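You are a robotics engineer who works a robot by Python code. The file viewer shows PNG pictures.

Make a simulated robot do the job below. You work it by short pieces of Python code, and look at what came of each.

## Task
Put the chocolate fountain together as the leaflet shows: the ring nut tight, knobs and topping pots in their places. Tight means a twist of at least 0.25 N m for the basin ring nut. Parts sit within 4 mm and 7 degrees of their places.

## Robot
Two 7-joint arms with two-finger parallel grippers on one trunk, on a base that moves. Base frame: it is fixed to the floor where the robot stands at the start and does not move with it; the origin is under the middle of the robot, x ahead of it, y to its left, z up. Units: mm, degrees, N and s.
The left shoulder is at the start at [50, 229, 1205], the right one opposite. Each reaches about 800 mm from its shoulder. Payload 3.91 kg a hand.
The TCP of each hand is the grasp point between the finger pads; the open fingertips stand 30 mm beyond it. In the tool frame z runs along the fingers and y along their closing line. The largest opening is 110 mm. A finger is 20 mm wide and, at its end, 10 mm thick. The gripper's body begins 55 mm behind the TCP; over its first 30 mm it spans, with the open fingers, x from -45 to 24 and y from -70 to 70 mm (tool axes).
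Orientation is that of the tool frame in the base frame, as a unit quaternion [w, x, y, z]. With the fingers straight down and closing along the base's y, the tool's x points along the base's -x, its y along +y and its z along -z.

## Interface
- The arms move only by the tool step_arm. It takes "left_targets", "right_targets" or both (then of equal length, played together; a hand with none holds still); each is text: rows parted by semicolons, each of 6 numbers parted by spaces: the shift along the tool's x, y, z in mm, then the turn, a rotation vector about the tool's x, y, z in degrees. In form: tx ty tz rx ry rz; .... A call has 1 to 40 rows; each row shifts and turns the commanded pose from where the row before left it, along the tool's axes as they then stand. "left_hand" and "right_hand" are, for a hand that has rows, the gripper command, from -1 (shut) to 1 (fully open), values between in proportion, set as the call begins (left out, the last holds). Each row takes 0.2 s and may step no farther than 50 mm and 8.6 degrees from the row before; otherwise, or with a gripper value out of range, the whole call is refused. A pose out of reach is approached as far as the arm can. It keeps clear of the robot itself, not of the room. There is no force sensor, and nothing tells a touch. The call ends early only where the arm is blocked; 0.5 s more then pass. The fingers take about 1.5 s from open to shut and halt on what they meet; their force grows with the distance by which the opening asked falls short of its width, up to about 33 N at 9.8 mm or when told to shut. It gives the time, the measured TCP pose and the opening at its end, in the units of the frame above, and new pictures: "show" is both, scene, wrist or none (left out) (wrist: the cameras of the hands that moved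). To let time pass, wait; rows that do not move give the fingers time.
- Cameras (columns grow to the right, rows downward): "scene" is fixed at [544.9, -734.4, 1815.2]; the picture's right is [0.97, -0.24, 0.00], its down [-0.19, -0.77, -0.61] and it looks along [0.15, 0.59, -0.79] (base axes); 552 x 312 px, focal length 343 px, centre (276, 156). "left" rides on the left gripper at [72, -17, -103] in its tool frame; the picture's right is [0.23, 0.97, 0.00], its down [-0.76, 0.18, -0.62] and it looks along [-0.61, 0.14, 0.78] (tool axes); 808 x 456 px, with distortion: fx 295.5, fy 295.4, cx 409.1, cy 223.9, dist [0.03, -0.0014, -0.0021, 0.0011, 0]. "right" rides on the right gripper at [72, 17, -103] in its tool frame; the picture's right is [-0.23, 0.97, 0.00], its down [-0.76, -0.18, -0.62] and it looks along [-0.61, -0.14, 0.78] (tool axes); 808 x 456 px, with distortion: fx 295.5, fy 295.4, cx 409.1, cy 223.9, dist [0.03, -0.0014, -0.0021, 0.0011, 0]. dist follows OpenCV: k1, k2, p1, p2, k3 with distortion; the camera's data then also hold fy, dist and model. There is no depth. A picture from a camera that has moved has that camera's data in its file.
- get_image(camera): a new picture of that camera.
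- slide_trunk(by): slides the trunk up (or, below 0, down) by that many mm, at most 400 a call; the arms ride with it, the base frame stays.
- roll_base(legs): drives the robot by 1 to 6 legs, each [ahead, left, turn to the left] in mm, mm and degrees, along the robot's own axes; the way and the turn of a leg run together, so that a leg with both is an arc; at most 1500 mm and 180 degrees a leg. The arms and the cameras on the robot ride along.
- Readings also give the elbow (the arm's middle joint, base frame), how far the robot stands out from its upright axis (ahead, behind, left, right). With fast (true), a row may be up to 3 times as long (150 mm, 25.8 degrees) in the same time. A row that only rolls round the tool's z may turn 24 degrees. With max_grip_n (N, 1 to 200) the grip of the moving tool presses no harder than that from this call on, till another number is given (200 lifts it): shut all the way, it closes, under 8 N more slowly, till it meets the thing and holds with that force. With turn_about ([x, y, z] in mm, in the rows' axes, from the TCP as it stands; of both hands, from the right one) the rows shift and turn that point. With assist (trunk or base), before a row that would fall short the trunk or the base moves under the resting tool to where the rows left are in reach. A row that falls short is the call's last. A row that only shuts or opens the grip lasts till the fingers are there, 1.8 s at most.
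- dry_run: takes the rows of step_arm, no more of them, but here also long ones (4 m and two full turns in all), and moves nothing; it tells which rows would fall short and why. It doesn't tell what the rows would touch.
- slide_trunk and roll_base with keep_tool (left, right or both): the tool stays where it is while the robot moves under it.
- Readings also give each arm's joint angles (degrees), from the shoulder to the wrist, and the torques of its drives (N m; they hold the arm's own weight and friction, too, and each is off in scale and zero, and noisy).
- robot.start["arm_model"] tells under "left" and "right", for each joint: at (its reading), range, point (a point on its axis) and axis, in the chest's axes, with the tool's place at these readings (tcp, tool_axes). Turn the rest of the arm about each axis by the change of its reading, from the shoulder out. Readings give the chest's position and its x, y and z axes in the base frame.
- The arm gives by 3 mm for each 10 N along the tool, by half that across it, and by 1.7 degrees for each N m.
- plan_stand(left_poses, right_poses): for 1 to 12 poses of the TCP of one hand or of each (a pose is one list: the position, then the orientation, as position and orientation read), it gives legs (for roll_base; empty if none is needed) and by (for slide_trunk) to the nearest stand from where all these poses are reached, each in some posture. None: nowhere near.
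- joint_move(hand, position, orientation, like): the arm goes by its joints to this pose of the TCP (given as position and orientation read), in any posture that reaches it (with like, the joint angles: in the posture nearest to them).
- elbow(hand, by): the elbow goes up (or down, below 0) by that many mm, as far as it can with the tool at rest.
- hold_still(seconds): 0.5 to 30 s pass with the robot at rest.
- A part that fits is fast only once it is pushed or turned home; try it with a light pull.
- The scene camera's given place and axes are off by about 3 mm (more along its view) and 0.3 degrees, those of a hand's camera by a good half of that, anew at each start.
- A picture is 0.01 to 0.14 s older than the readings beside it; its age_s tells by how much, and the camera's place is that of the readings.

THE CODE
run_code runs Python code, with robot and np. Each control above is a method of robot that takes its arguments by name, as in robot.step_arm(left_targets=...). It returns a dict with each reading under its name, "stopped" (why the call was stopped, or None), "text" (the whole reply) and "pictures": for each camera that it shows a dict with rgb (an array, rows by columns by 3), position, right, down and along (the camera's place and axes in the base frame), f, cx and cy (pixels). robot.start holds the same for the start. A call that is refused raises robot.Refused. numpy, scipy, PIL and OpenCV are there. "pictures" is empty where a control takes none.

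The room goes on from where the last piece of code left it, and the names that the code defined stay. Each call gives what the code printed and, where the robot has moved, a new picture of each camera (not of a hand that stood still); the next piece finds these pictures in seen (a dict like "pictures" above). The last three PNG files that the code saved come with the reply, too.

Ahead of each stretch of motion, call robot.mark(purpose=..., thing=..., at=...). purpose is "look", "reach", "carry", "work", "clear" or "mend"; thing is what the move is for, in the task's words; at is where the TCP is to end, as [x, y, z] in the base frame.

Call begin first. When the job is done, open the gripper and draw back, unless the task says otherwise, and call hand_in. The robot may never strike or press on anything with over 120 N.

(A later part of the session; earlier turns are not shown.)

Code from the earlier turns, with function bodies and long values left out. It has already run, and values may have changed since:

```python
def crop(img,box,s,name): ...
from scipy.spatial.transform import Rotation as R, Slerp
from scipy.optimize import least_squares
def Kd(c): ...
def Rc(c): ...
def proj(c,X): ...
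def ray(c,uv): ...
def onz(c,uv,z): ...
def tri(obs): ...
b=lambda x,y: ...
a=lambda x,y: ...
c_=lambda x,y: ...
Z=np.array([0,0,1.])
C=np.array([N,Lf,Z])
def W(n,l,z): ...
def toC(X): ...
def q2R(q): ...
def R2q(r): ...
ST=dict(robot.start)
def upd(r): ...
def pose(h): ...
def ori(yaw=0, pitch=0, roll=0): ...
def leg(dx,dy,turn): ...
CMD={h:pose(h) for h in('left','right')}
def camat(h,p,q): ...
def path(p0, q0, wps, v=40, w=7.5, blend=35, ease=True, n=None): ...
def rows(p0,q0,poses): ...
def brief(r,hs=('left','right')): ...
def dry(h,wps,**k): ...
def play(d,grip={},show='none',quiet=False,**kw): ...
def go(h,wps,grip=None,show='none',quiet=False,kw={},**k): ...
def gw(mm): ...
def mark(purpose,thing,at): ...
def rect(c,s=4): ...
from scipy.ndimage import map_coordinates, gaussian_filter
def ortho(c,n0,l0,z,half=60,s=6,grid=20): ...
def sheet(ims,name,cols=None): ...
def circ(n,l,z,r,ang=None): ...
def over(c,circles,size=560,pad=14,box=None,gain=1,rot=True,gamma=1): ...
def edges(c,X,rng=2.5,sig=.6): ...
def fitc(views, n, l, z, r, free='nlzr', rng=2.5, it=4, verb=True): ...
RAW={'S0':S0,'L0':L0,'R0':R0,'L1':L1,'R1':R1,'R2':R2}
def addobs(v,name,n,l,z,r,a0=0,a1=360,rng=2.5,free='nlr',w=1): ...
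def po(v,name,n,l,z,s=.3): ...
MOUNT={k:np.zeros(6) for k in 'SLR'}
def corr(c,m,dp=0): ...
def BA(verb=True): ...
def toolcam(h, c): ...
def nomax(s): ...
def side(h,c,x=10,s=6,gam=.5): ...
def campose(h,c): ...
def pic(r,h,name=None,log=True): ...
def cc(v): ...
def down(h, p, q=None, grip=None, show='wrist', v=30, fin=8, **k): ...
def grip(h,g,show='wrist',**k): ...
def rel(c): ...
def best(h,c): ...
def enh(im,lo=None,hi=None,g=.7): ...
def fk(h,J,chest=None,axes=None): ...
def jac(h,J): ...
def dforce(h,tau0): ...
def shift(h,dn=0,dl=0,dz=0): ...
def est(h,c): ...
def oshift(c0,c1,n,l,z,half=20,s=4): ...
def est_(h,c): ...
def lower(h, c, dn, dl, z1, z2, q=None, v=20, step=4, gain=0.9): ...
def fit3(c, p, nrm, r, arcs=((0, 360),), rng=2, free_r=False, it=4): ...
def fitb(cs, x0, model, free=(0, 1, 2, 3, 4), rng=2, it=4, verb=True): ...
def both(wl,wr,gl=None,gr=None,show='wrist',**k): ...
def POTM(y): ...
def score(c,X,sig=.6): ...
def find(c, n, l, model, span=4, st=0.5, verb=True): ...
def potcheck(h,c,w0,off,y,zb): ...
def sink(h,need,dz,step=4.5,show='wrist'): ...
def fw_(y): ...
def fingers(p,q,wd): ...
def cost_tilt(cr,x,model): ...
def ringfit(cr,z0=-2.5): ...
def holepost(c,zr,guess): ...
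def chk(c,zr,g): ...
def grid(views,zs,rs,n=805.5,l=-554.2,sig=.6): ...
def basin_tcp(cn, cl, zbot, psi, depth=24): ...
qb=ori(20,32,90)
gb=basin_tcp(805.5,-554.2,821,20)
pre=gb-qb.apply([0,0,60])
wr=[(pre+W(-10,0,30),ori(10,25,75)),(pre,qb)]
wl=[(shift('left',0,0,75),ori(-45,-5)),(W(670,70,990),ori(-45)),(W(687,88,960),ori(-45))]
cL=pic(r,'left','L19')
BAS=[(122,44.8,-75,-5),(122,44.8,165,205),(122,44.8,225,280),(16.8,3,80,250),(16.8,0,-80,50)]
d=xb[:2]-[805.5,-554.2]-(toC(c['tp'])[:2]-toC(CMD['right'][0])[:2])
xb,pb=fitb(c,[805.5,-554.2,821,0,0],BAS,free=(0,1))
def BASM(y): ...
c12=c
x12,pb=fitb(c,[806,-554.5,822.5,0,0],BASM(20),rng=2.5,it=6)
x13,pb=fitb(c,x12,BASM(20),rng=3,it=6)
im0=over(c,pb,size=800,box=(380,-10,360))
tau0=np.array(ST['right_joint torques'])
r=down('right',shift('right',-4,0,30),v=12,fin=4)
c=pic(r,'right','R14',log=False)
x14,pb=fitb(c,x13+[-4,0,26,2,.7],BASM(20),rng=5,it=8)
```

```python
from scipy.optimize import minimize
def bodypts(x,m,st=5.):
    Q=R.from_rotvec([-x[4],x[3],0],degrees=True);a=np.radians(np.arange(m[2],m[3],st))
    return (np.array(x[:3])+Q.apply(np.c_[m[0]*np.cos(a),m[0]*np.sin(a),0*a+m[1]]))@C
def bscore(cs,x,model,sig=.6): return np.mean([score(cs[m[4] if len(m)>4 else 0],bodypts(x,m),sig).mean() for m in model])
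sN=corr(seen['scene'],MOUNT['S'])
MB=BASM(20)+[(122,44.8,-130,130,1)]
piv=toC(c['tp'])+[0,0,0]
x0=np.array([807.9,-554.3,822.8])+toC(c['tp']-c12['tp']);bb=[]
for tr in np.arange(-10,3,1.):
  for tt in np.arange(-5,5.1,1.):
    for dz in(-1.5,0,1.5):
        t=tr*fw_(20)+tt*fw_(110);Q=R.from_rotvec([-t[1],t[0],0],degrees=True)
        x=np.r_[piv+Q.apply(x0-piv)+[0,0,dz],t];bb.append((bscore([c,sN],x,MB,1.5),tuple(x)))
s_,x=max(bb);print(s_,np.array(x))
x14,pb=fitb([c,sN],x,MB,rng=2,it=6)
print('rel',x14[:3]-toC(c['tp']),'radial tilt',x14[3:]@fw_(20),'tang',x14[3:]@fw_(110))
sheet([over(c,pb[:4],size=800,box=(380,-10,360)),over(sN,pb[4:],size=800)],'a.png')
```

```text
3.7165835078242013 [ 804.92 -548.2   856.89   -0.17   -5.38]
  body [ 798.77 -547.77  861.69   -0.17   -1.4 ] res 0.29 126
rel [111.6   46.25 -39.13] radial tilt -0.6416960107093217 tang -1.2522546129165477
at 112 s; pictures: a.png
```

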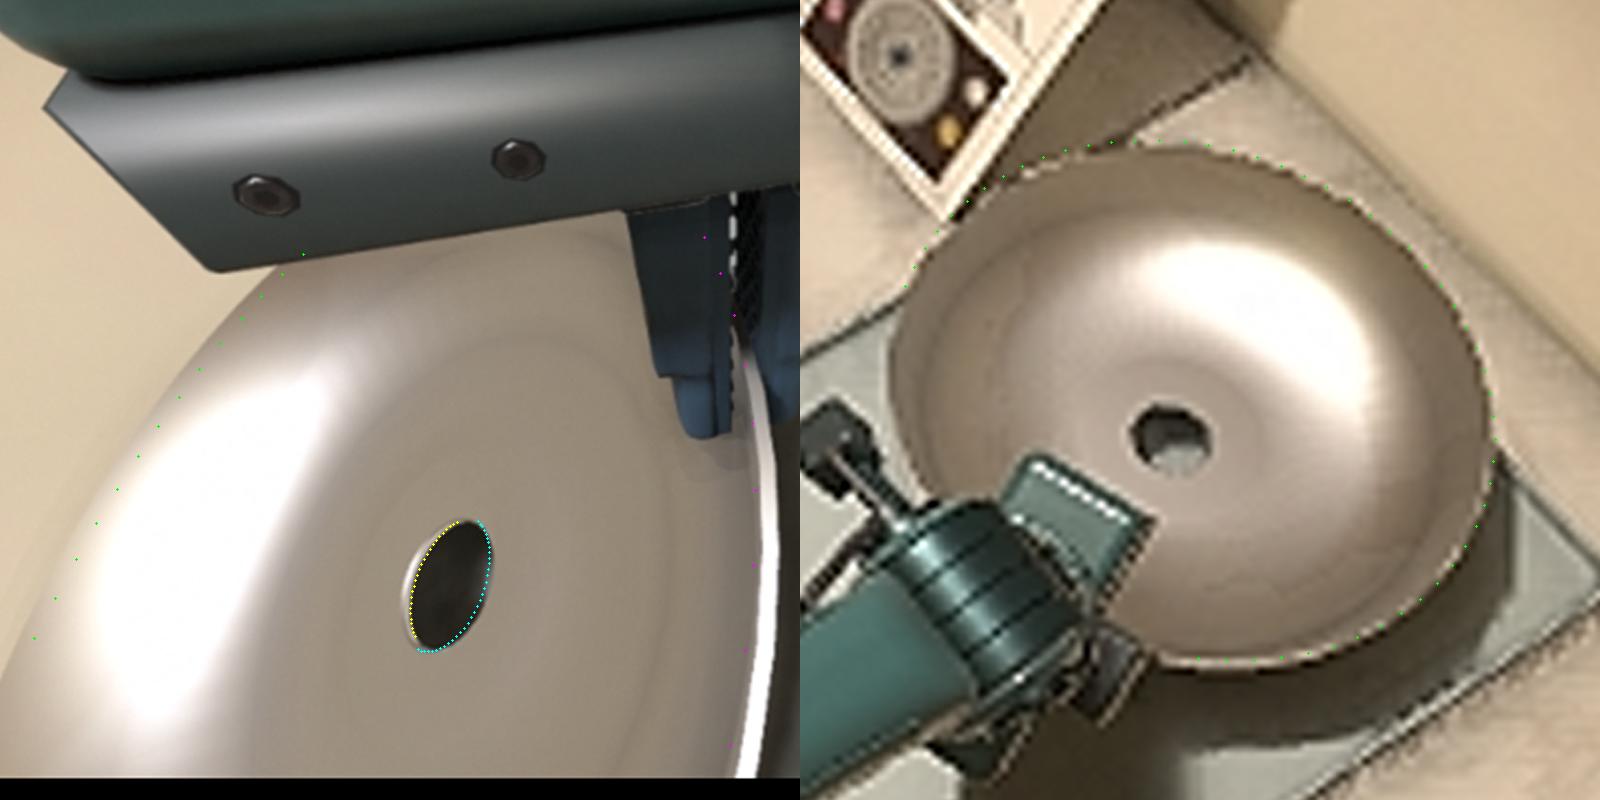

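```python
def rowedge(img,v,u0,u1,fn,sign):
    s=gaussian_filter(fn(img.astype(float)),.7)[v,u0:u1];g=np.gradient(s)*sign;j=int(g[1:-1].argmax())+1
    dd=(g[j-1]-g[j+1])/(2*(g[j-1]-2*g[j]+g[j+1]));return (u0+j+dd,v)
def fitpts(x0,data,free=(0,1,2,3,4),verb=True):
    # data: (camera,r,h,image points)
    x=np.array(x0,float);free=list(free)
    def f(p,parts=False):
        y=x.copy();y[free]=p;o=[]
        for cv_,r_,h_,uv in data:
            Q=R.from_rotvec([-y[4],y[3],0],degrees=True);o0=Q.inv().apply(toC(cv_['position'])-y[:3]);d=Q.inv().apply(toC(np.atleast_2d(ray(cv_,uv))))
            X=o0+d*((h_-o0[2])/d[:,2])[:,None];a=np.arctan2(X[:,1],X[:,0])
            P_=lambda a:np.atleast_2d(proj(cv_,(y[:3]+Q.apply(np.c_[r_*np.cos(a),r_*np.sin(a),0*a+h_]))@C))
            p0_=P_(a);t=P_(a+1e-3)-p0_;t/=np.linalg.norm(t,axis=1)[:,None];e_=np.array(uv)-p0_
            o.append(e_[:,0]*t[:,1]-e_[:,1]*t[:,0])
        return o if parts else np.concatenate(o)
    s=least_squares(f,x[free],loss='soft_l1',f_scale=.4);x[free]=s.x
    if verb: print('  pts fit',x,[round(float(np.median(np.abs(o))),2) for o in f(s.x,True)])
    return x
def basindata(cv_,far,hole):
    im=cv_['rgb']
    far_=[rowedge(im,v,int(far(v))-9,min(807,int(far(v))+9),lambda a:(a[...,0]-a[...,2])/a.sum(2)*300,1) for v in range(6,222,6)]
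    near=[rowedge(im,v,386,412,lambda a:a.sum(2),1) for v in range(6,140,5)]
    e_,nn,ok,g=edges(cv_,bodypts(hole,(16.9,3,80,250),6.),2.5);e2,nn,ok2,g=edges(cv_,bodypts(hole,(16.9,0,-70,60),6.),2.5)
    return [(cv_,122,44.8,far_),(cv_,122,44.8,near),(cv_,16.9,3,e_[ok]),(cv_,16.9,0,e2[ok2])]
D12=basindata(c12,lambda v:np.interp(v,[0,100,170,228],[731,690,650,604]),x12);y12=fitpts(x12,D12)
D14=basindata(c,lambda v:np.interp(v,[0,100,170,228],[756,714,670,619]),x14);y14=fitpts(x14,D14)
for y,cv_ in((y12,c12),(y14,c)): print('rel',y[:3]-toC(cv_['tp']),'radial tilt',y[3:]@fw_(20),'tang',y[3:]@fw_(110))
sheet([over(c,[bodypts(y14,m) for m in MB[:4]],size=800,box=(380,-10,380)),over(sN,[bodypts(y14,(122,44.8,0,360)),bodypts(y14,(17,2,0,360))],size=800)],'a.png')
```

```text
pts fit [ 811.49 -554.54  819.84   -1.28    0.33] [0.4, 0.33, 0.32, 0.74]
  pts fit [ 807.14 -547.98  854.43   -4.84    0.67] [0.95, 0.19, 0.33, 0.44]
rel [121.2   41.24 -51.34] radial tilt -1.0899841444987077 tang 0.7487212048298524
rel [119.98  46.04 -46.39] radial tilt -4.313583692127713 tang 2.2879417679913416
at 112 s; pictures: a.png
```

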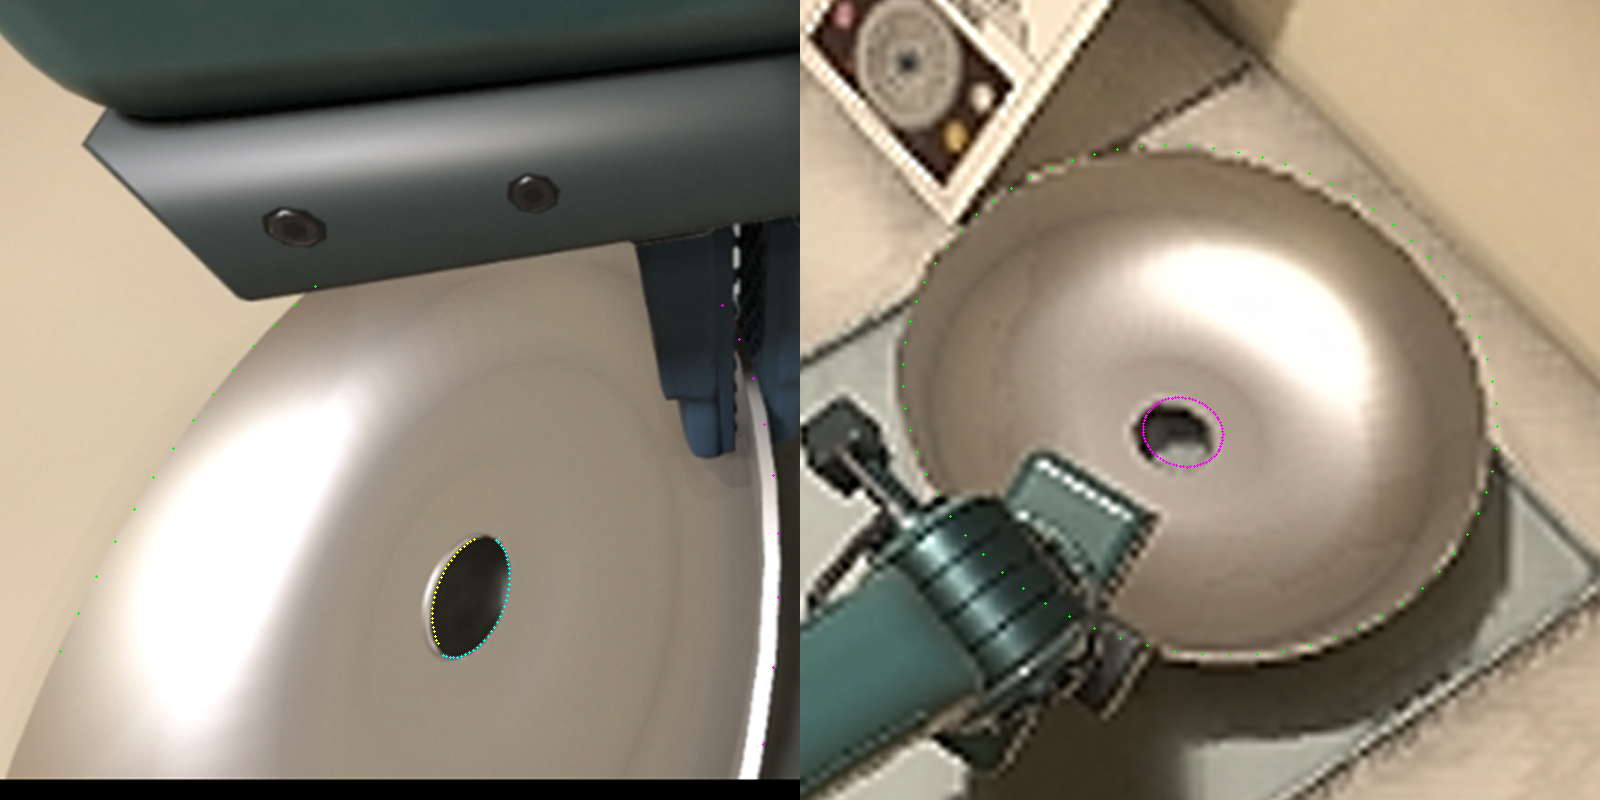

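```python
cL=cc('L19');cL['tp']=campose('left',RAW['L19'])[0]
sheet([enh(ortho(cL,690,110,z,75,5.3,10)) for z in(833,)]+[enh(over(cc('L6'),[(685,87,821,28),(685,87,833,28),(685,87,833,16.5)],size=795,pad=20))],'a.png')
```

```text
at 112 s; pictures: a.png
```

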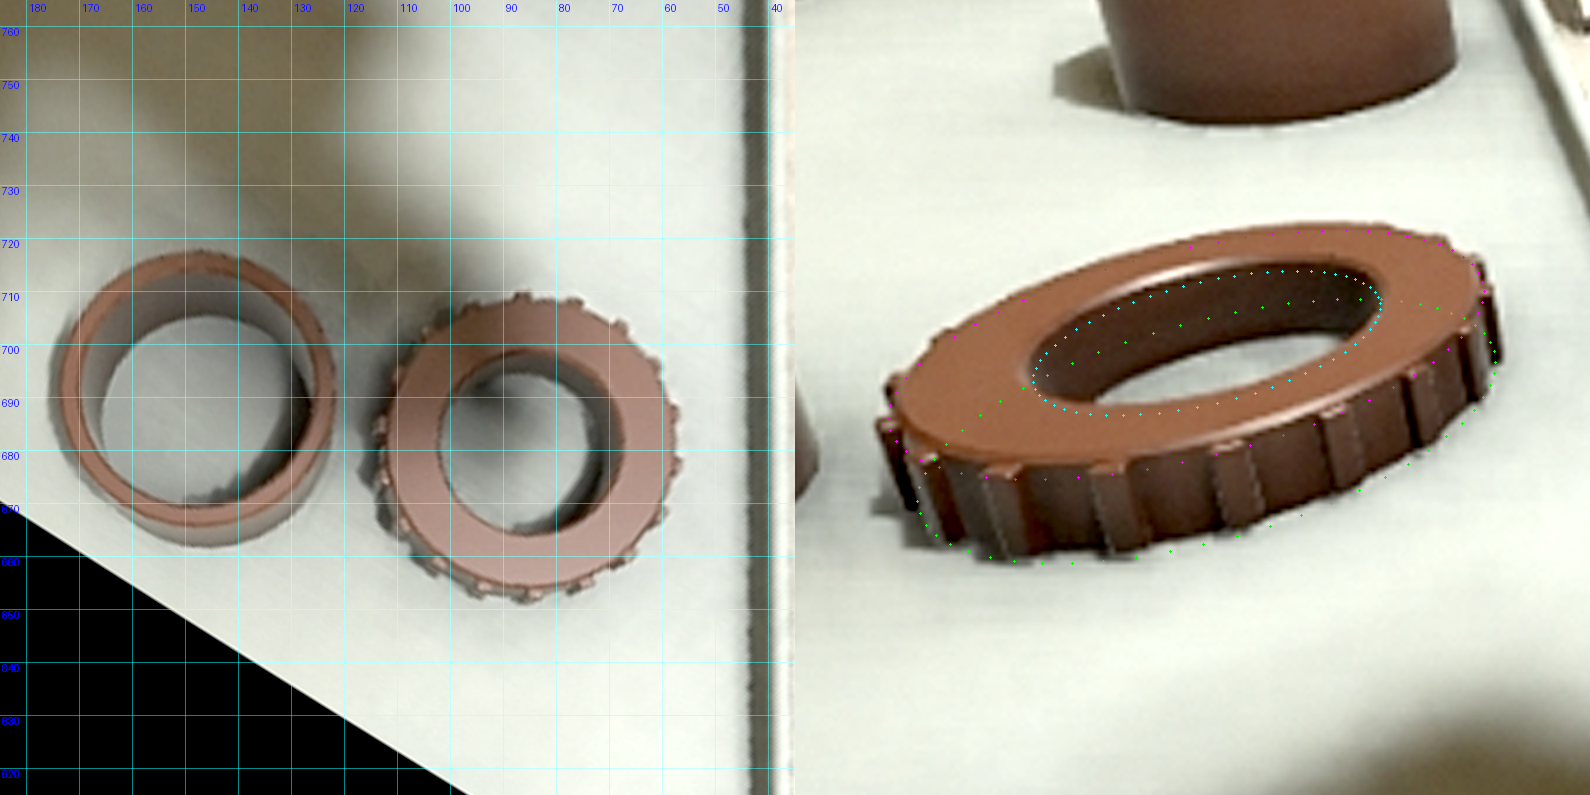

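```python
mark('reach','ring nut',W(681.5,85,854))
qn=ori(-78)
r=go('left',[(W(681.5,85,890),qn)],show='wrist',v=30);c=pic(r,'left','L20');e=est('left',c)
def NUTM(y,z): return [(17,z+12.5,100+y,260+y),(17,z,-70+y,70+y)]
w,pw=find(c,681.5,85,NUTM(-78,821.2),span=3)
im0=over(c,pw,pad=30,size=700,gamma=.7)
d=w-toC(c['tp'])[:2]-.8*fw_(-78);p=shift('left',d[0],d[1]);p[2]=854-(e[2]-CMD['left'][0][2])*.6
r=down('left',p,v=15);c=pic(r,'left','L21');e=est('left',c)
im0.save('a.png')
```

```text
left C [680.22  84.26 891.5 ] err [-1.28 -0.74  1.5 ] rot [ 0.02  0.32 -0.18] grip 72.1 J [70.4, 40.4, -81.5, 77.2, 76.6, -82.7, -38.6]
t 113.1 chest [ 134.67 -140.71 1204.6 ] stopped None
left cam-derived C [680.71  86.4  893.04] err [-0.79  1.4   3.04] rot [-0.07  0.27 -0.19]
est [680.76  85.35 891.49] err [-0.74  0.35  1.49] fk-cam [ 0.65 -1.   -3.12]
  found [681.98  83.88] score 5.8
left C [683.19  83.97 854.6 ] err [0.58 0.71 1.49] rot [ 0.02  0.32 -0.18] grip 72.1 J [67.1, 38.2, -82.1, 73.2, 74.8, -78.8, -39.9]
t 114.2 chest [ 134.67 -140.71 1204.6 ] stopped None
left cam-derived C [682.41  85.56 855.39] err [-0.2   2.29  2.29] rot [ 0.03  0.32 -0.05]
est [682.98  84.14 854.51] err [0.37 0.88 1.4 ] fk-cam [ 0.92 -2.67 -1.85]
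at 114 s; pictures: scene, left, a.png
```

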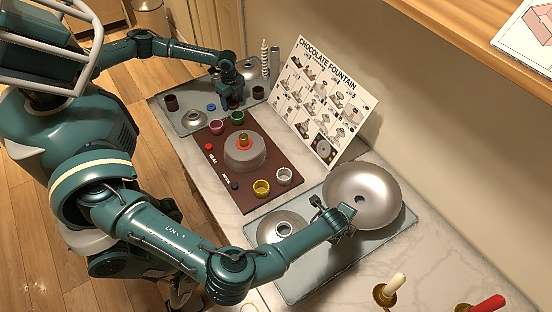

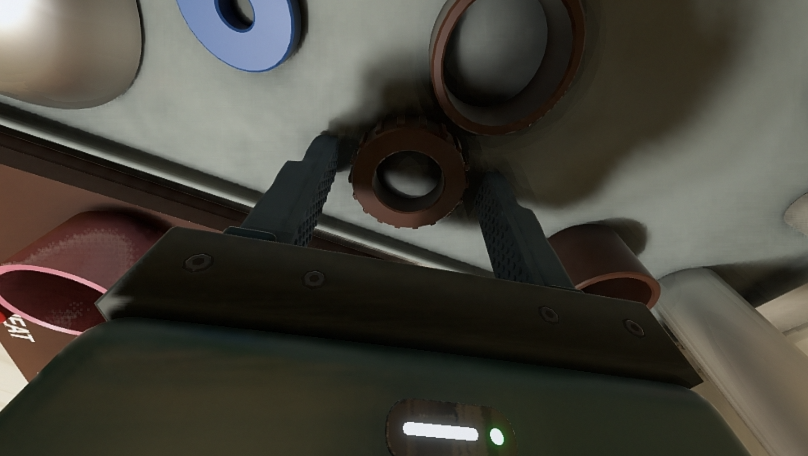

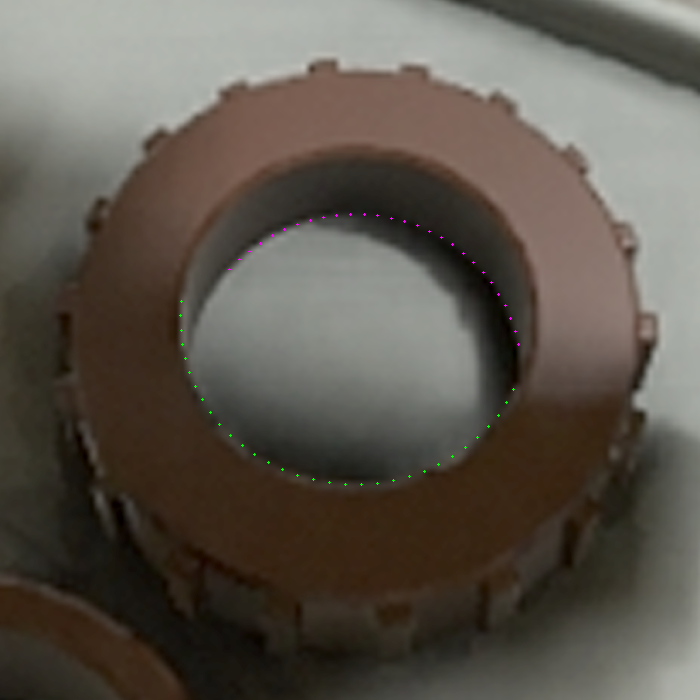

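```python
r=grip('left',-1);cL=pic(r,'left','L22',log=False);eL=est('left',cL);znut=821.2-eL[2]
offn,pw=find(rel(cL),0,0,NUTM(-78,znut),span=3);print('znut',znut)
c14=cc('R14');tp14,tq14=campose('right',RAW['R14'])
relb=tq14.inv().apply(W(115.5,46.2,-44.7));t=-3.2*fw_(20)+1.55*fw_(110)
nb=W(np.radians(t[0]),np.radians(t[1]),1);nb/=np.linalg.norm(nb);nbt=tq14.inv().apply(nb)
def level(q,nt):
    v=q.apply(nt);ax=np.cross(v,Z);s=np.linalg.norm(ax)
    return R.from_rotvec(ax/max(s,1e-9)*np.arctan2(s,v@Z))*q
def bpose(n,l,z,psi):
    q=level(R.from_euler('z',psi-20,degrees=True)*tq14,nbt);return (W(n,l,z)-q.apply(relb),q)
wr=[bpose(775,-545,950,25),bpose(690,-430,990,45),bpose(600,-200,992,70),bpose(590.5,-180.3,976,70)]
wl=[(shift('left',0,0,130),None),(W(660,40,1090),None),(W(592,-150,1095),None)]
dry('right',wr+[bpose(590.5,-180.3,906,70)]);dry('left',wl)
mark('carry','basin',bpose(590.5,-180.3,907,70)[0])
pr_=path(*CMD['right'],wr,v=30,blend=50);pl_=path(*CMD['left'],wl,n=len(pr_)+2,blend=50)
print(len(pr_),[round(float(np.linalg.norm((a[0]-b[0])[:2]))) for a,b in zip(pr_,pl_)])
r=play({'left':pl_,'right':pr_},show='wrist');cL=pic(r,'left','L23');est('left',cL);c=pic(r,'right','R15');est('right',c)
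```

```text
left C [683.25  83.84 854.6 ] err [0.64 0.58 1.49] rot [ 0.02  0.32 -0.18] grip 51.9 J [67.1, 38.2, -82.1, 73.1, 74.8, -78.9, -40.0]
t 115.2 chest [ 134.54 -140.77 1204.6 ] stopped None
left cam-derived C [682.48  85.45 855.44] err [-0.13  2.18  2.33] rot [ 0.06  0.35 -0.07]
est [682.98  84.29 854.51] err [0.38 1.03 1.4 ] fk-cam [ 0.74 -1.85 -1.95]
  found [ 0.58 -0.63] score 5.5
znut -33.310453653927084
14 every row is in reach
13 every row is in reach
16 [680, 681, 682, 674, 655, 630, 599, 565, 526, 481, 430, 378, 326, 273, 224, 190]
left C [ 591.42 -149.56 1094.7 ] err [-0.58  0.44 -0.3 ] rot [0.   0.   0.08] grip 51.9 J [92.5, 15.0, -79.4, 88.0, 92.2, -101.3, -1.7]
right C [ 553.11 -294.71 1027.9 ] err [-0.67  1.69  0.46] rot [ 0.01 -0.05 -0.02] grip 3.8 J [100.1, 54.8, -104.8, 116.7, -79.1, 54.0, -105.0]
t 119.4 chest [ 134.47 -141.6  1207.9 ] stopped None
left cam-derived C [ 592.03 -147.59 1094.33] err [ 0.03  2.41 -0.67] rot [0.03 0.07 0.02]
est [ 591.57 -149.37 1094.43] err [-0.43  0.63 -0.57] fk-cam [-0.75 -3.35 -0.07]
right cam-derived C [ 552.83 -295.06 1028.7 ] err [-0.96  1.34  1.26] rot [-0.   -0.2  -0.05]
est [ 553.2  -295.28 1027.87] err [-0.59  1.12  0.43] fk-cam [ 0.82 -1.02 -1.68]
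at 119 s; pictures: scene, right, left
```

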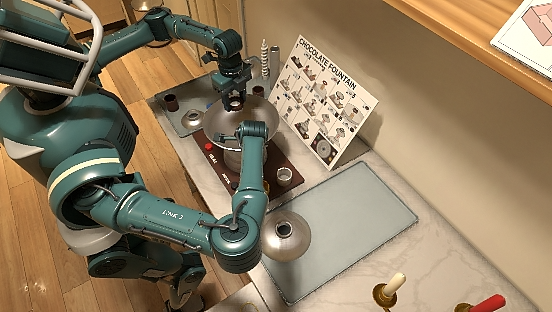

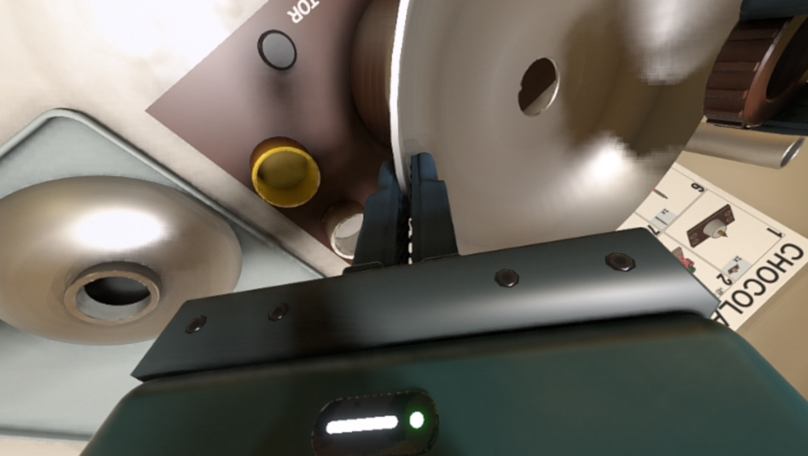

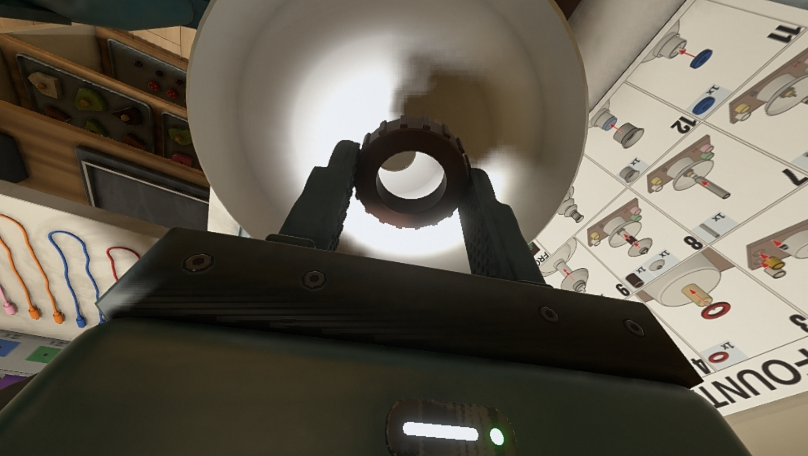

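```python
ML=[(122,44.8,-78-115,-78-62),(122,44.8,-78+62,-78+115)]
bb=[]
for dn in np.arange(-8,8.1,2):
  for dl in np.arange(-8,8.1,2):
    for dz in(-4,-2,0,2,4):
        x=[590.5+dn,-180.3+dl,976+dz,0,0];bb.append((bscore([cL],x,ML,1.2),tuple(x)))
s_,x=max(bb);print(s_,x)
xL,pb=fitb(cL,x,ML,free=(0,1,2),rng=3,it=6)
xL2,pb2=fitb(cL,xL,ML,rng=3,it=6)
print('by hand pose',toC(c['tp']+c['tq'].apply(relb)))
def bodyall(x,r_,h): return bodypts(x,(r_,h,0,360),3.)
sheet([over(cL,[bodyall(xL,122,44.8),bodyall(xL,17,3),bodyall(xL2,122,44.8)],size=1000,box=(170,-100,440)),over(c,[bodyall(xL,122,44.8),bodyall(xL,17,3),bodyall(xL,17,0)],size=1000,box=(380,-10,380))],'a.png')
```

```text
5.1500768167101425 (np.float64(590.5), np.float64(-176.3), 978, 0, 0)
  body [ 591.22 -176.41  979.13    0.      0.  ] res 0.16 23
  body [ 591.43 -176.57  979.18    0.44   -0.49] res 0.12 23
by hand pose [ 589.83 -178.99  977.38]
at 119 s; pictures: a.png
```

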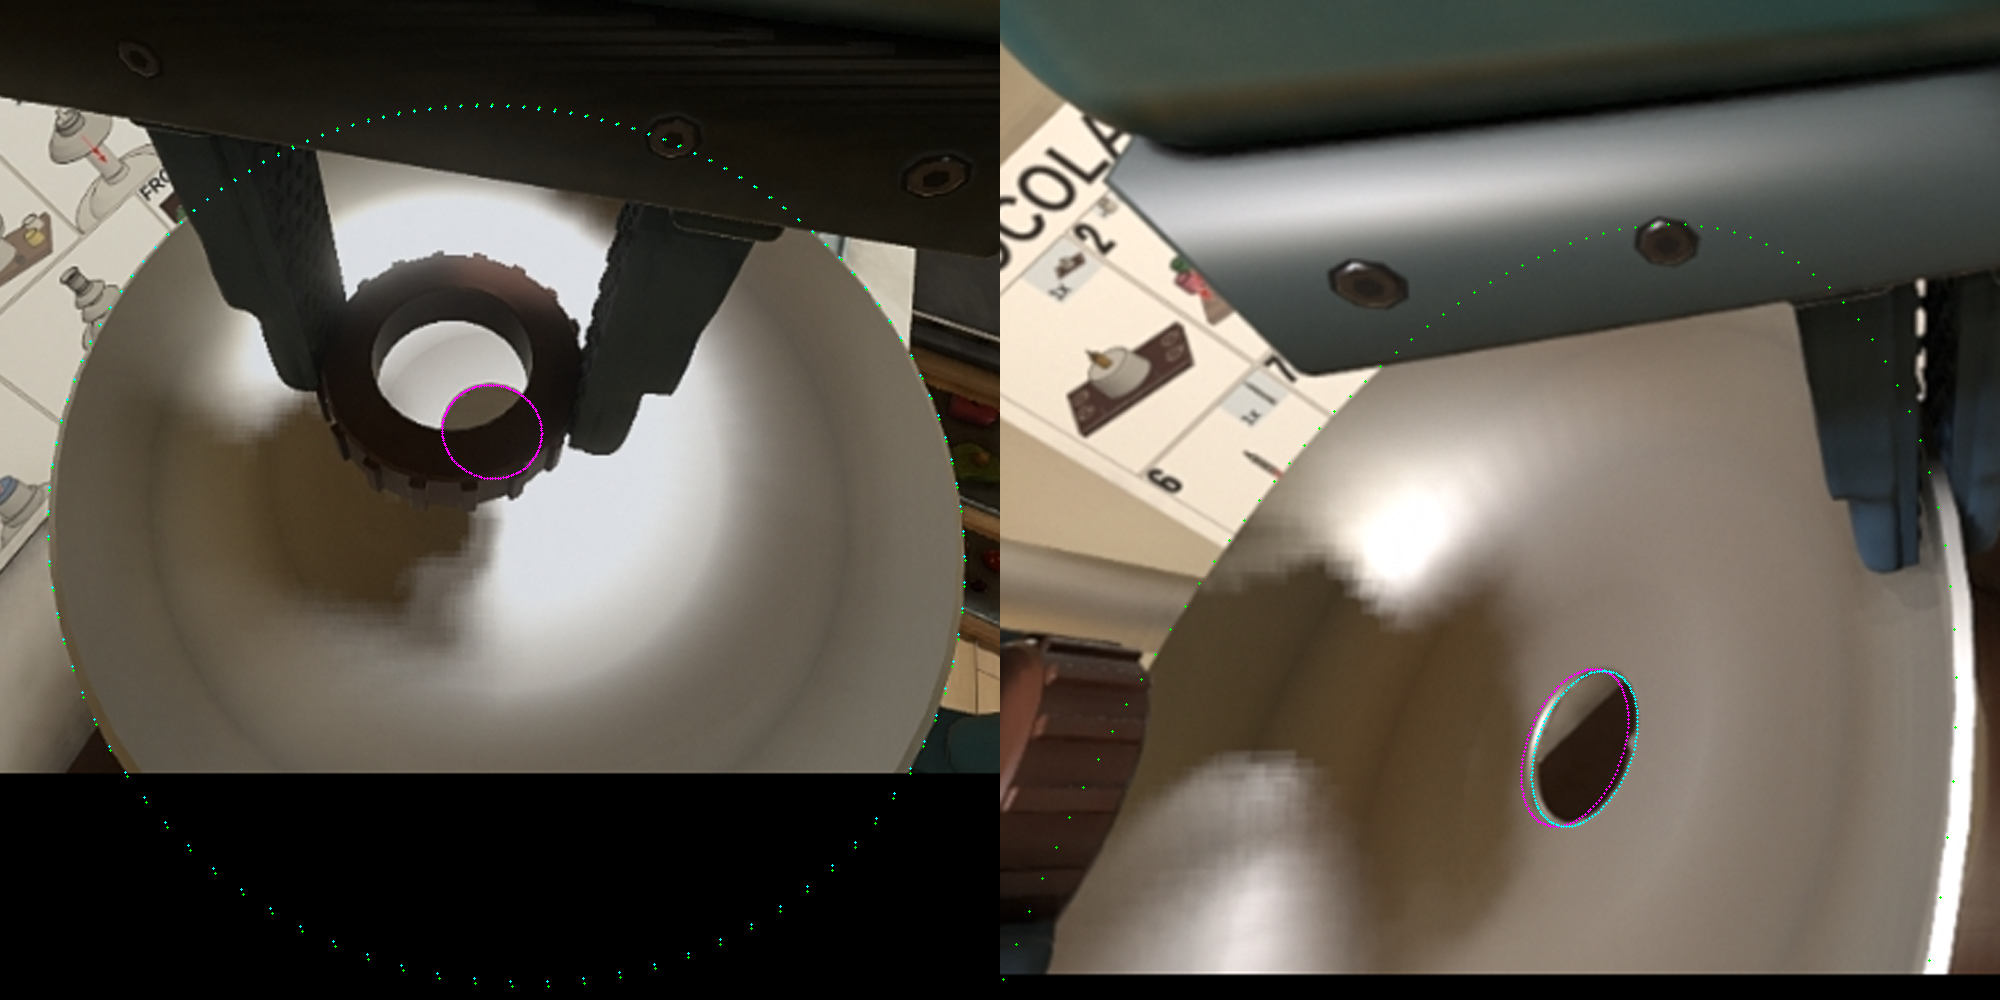

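```python
r=both([(W(590,-186,1085),None)],[(shift('right',0,-2,-27),None)],v=12)
cL=pic(r,'left','L24');est('left',cL);c=pic(r,'right','R16');e=est('right',c)
zbas=e[2]+c['tq'].apply(relb)[2]+.8;print('basin foot',zbas)
def bchk(cL,zbas):
    h_,ph=find(cL,590.5,-179.5,[(17,zbas+3,100-78,260-78),(17,zbas,-70-78,70-78)],span=4)
    w_,pw=find(cL,590.5,-179.5,[(14,946,-78-100,-78+100),(4,946,100-78,260-78),(2,966.5,0,360)],span=4)
    print('need',w_-h_);return w_-h_,over(cL,ph+pw,pad=10,size=900,gamma=.7),h_,w_
need,im,h_,w_=bchk(cL,zbas)
sheet([im,over(c,[(h_[0],h_[1],zbas+3,17),(w_[0],w_[1],946,14)],pad=10,size=900,gamma=.7)],'a.png')
```

```text
left C [ 591.6  -188.46 1083.6 ] err [ 1.6  -2.46 -1.4 ] rot [-0.07  0.25 -0.02] grip 51.9 J [91.7, 8.5, -80.3, 82.6, 90.5, -100.1, -0.9]
right C [ 555.49 -296.7  1001.2 ] err [1.71 1.7  0.76] rot [ 0.01 -0.02 -0.13] grip 3.8 J [96.9, 54.6, -106.0, 115.8, -82.0, 51.3, -105.6]
t 120.9 chest [ 134.47 -141.6  1207.9 ] stopped None
left cam-derived C [ 591.25 -185.62 1082.53] err [ 1.25  0.38 -2.47] rot [ 0.09  0.13 -0.04]
est [ 591.25 -187.53 1083.04] err [ 1.25 -1.53 -1.96] fk-cam [-0.36 -2.89  0.45]
right cam-derived C [ 555.09 -297.78 1000.66] err [1.3  0.62 0.22] rot [-0.06 -0.11 -0.12]
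est [ 555.55 -297.64 1001.06] err [1.76 0.76 0.62] fk-cam [ 0.99 -0.65  0.64]
basin foot 950.3601704643702
  found [ 592.21 -179.39] score 6.0
  found [ 591.69 -178.19] score 4.6
need [-0.51  1.2 ]
at 121 s; pictures: scene, right, left, a.png
```

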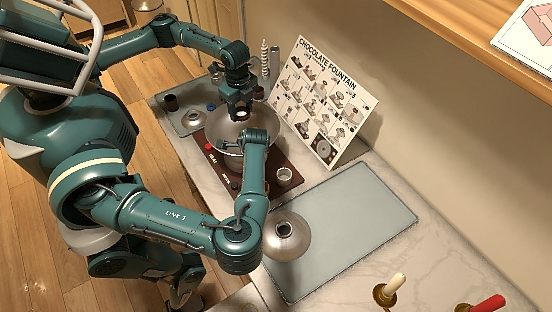

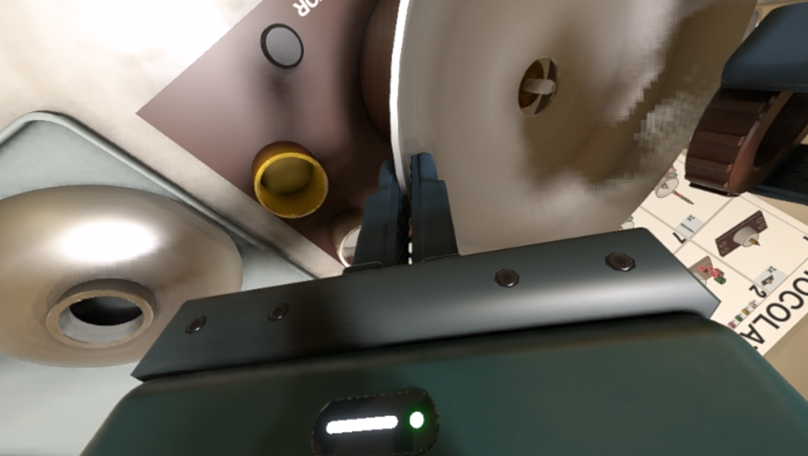

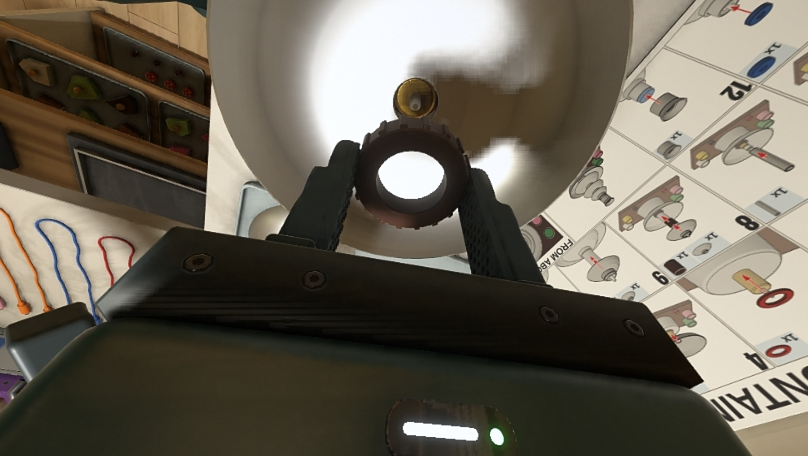

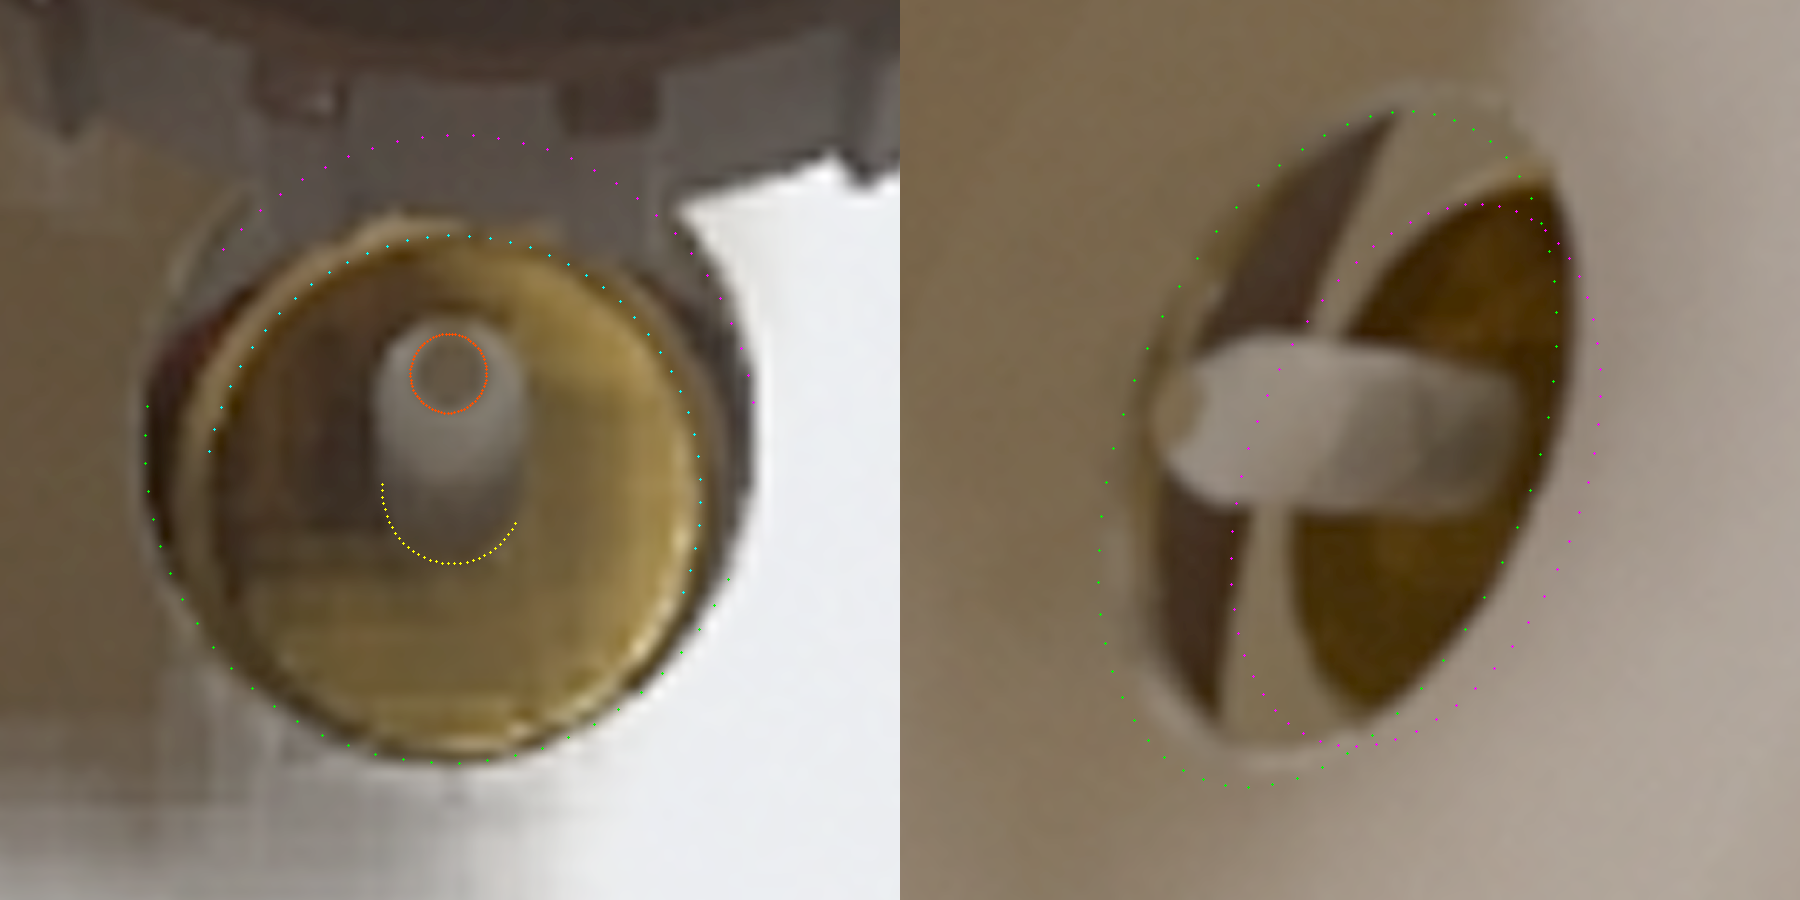

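```python
c,e=sink('right',(-.4,.8),12,step=3);print('foot',e[2]+c['tq'].apply(relb)[2]+.8)
cL=pic(robot.get_image(camera='left'),'left',log=False)
over(cL,[(591.7,-178.2,946,14)],pad=20,size=800,gamma=.7).save('a.png')
```

```text
right C [ 554.92 -297.14  988.  ] err [ 1.53  0.46 -0.44] rot [ 0.01 -0.05 -0.02] grip 3.8 J [95.3, 54.3, -106.6, 115.3, -83.3, 50.0, -105.8]
t 122.3 chest [ 134.47 -141.6  1207.9 ] stopped None
right cam-derived C [ 555.14 -297.76  988.5 ] err [ 1.75 -0.16  0.06] rot [-0.1   0.01  0.01]
est [ 555.39 -297.8   988.24] err [ 2.  -0.2 -0.2] fk-cam [ 0.98 -0.75 -0.29]
hand pushes: F [ 0.31  1.84 -1.85] M [-0.07 -0.18 -0.17]
foot 937.3932884222294
left cam-derived C [ 591.37 -185.31 1082.61] err [ 1.37  0.69 -2.39] rot [ 0.1   0.13 -0.02]
at 122 s; pictures: scene, right, a.png
```

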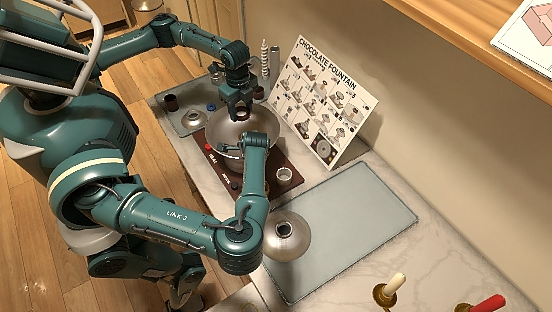

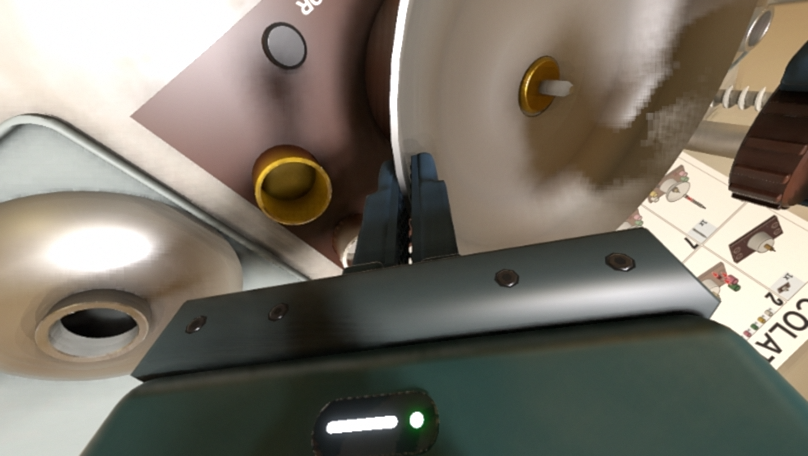

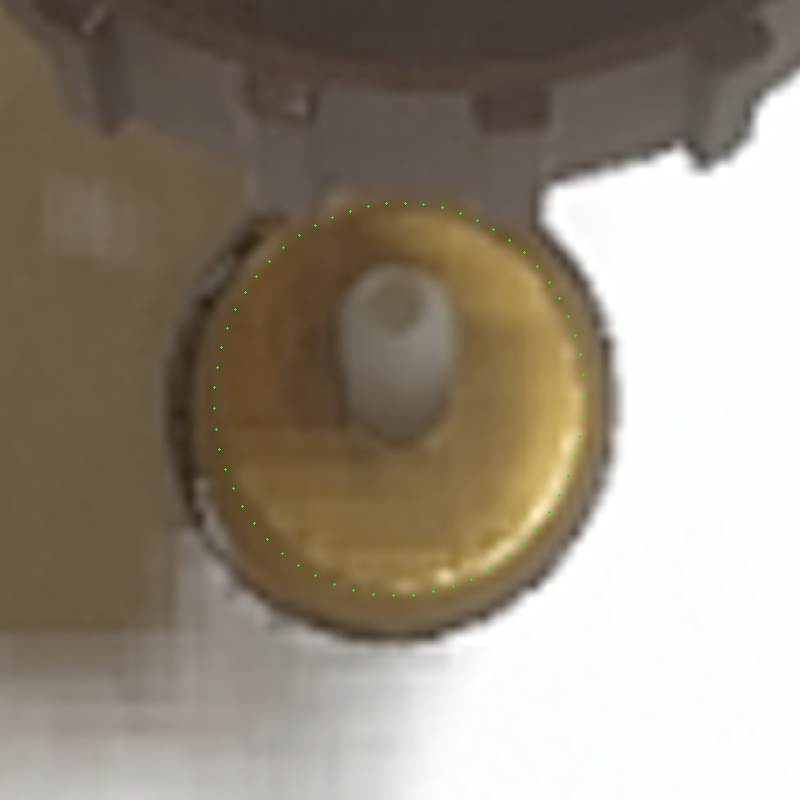

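```python
p0,q=CMD['right'];tau0=np.array(ST['right_joint torques'])
r=play({'right':[(p0+W(-.3,0,-z),q) for z in(6,14,22,28,32)]},show='wrist');c=pic(r,'right','R17',log=False);e=est('right',c);dforce('right',tau0)
print('foot',e[2]+c['tq'].apply(relb)[2]+.8)
sheet([over(x,[],size=700,box=(500,45,110)) for x in(cc('R16'),c)],'a.png')
```

```text
right C [ 553.79 -296.11  958.3 ] err [0.71 1.49 1.86] rot [ 0.18 -0.29 -0.3 ] grip 3.8 J [91.5, 53.8, -108.1, 114.5, -87.2, 46.4, -105.6]
t 123.6 chest [ 134.6  -141.53 1207.9 ] stopped None
right cam-derived C [ 552.36 -296.32  958.23] err [-0.72  1.28  1.79] rot [ 0.15 -0.2  -0.13]
est [ 553.5  -296.98  957.88] err [0.41 0.62 1.44] fk-cam [ 1.97 -2.2  -1.1 ]
hand pushes: F [-4.49 -2.81  1.91] M [-0.17 -0.24 -0.05]
foot 907.6824297862107
at 124 s; pictures: scene, right, a.png
```

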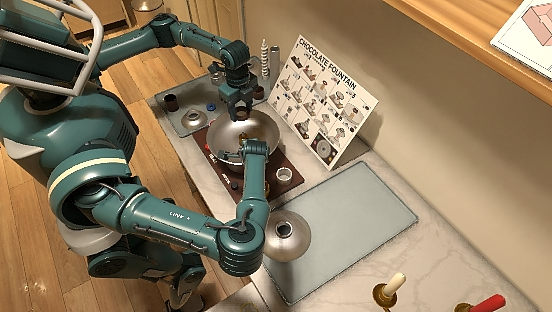

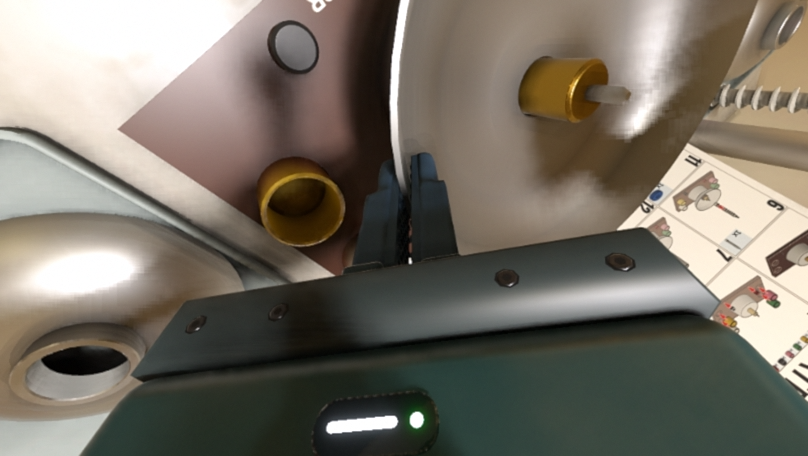

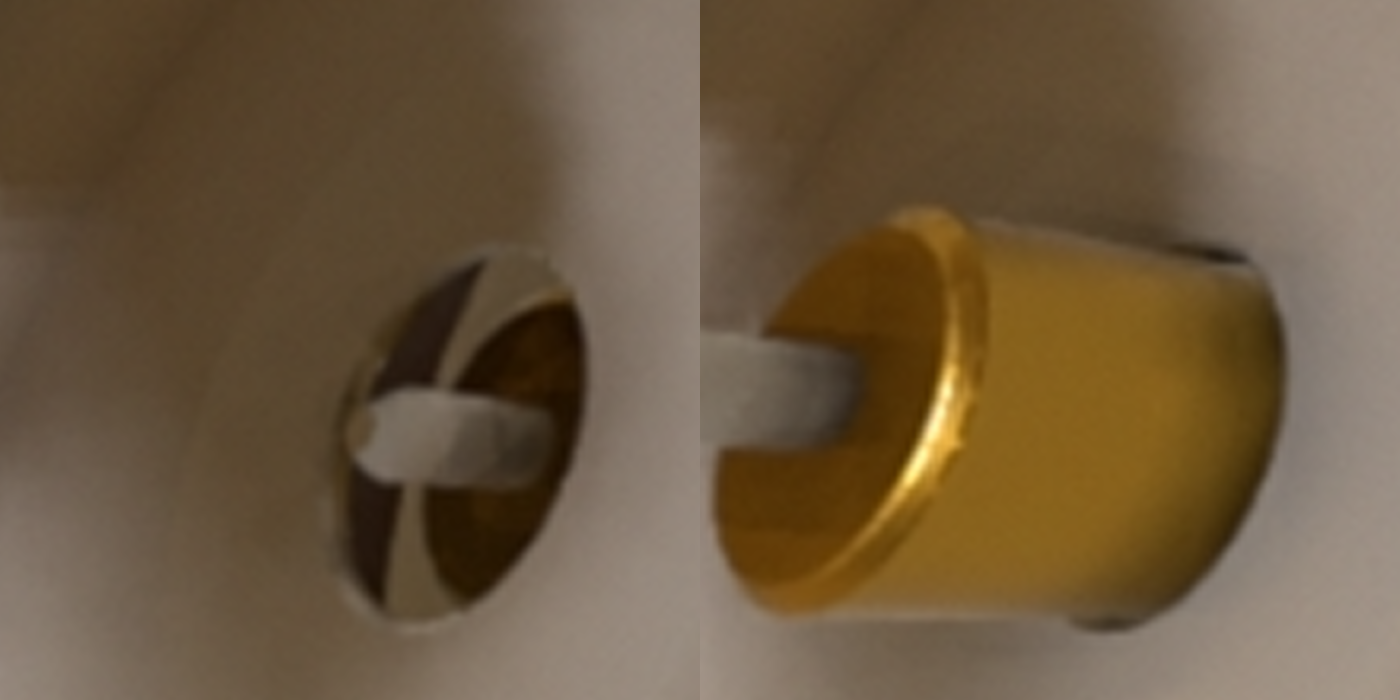

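```python
tau0=np.array(ST['right_joint torques'])
r=play({'right':[(shift('right',dz=-3),q)]},show='wrist');c=pic(r,'right','R18',log=False);e=est('right',c);dforce('right',tau0)
print('foot',e[2]+c['tq'].apply(relb)[2]+.8)
sheet([over(x,[],size=700,box=(500,30,140)) for x in(cc('R17'),c)],'a.png')
```

```text
right C [ 553.3  -297.53  956.3 ] err [0.22 0.07 2.86] rot [ 0.51 -0.46 -0.09] grip 3.8 J [91.0, 54.0, -108.1, 114.4, -87.3, 45.9, -106.0]
t 124.0 chest [ 134.41 -141.47 1208.  ] stopped None
right cam-derived C [ 553.83 -297.56  956.47] err [0.74 0.04 3.03] rot [ 0.5  -0.41 -0.21]
est [ 553.71 -298.06  955.81] err [ 0.62 -0.46  2.37] fk-cam [ 0.16 -1.53 -1.79]
hand pushes: F [ 0.11 -1.82 -5.43] M [ 0.73 -0.17  0.06]
foot 906.4596541244056
at 124 s; pictures: scene, a.png
```

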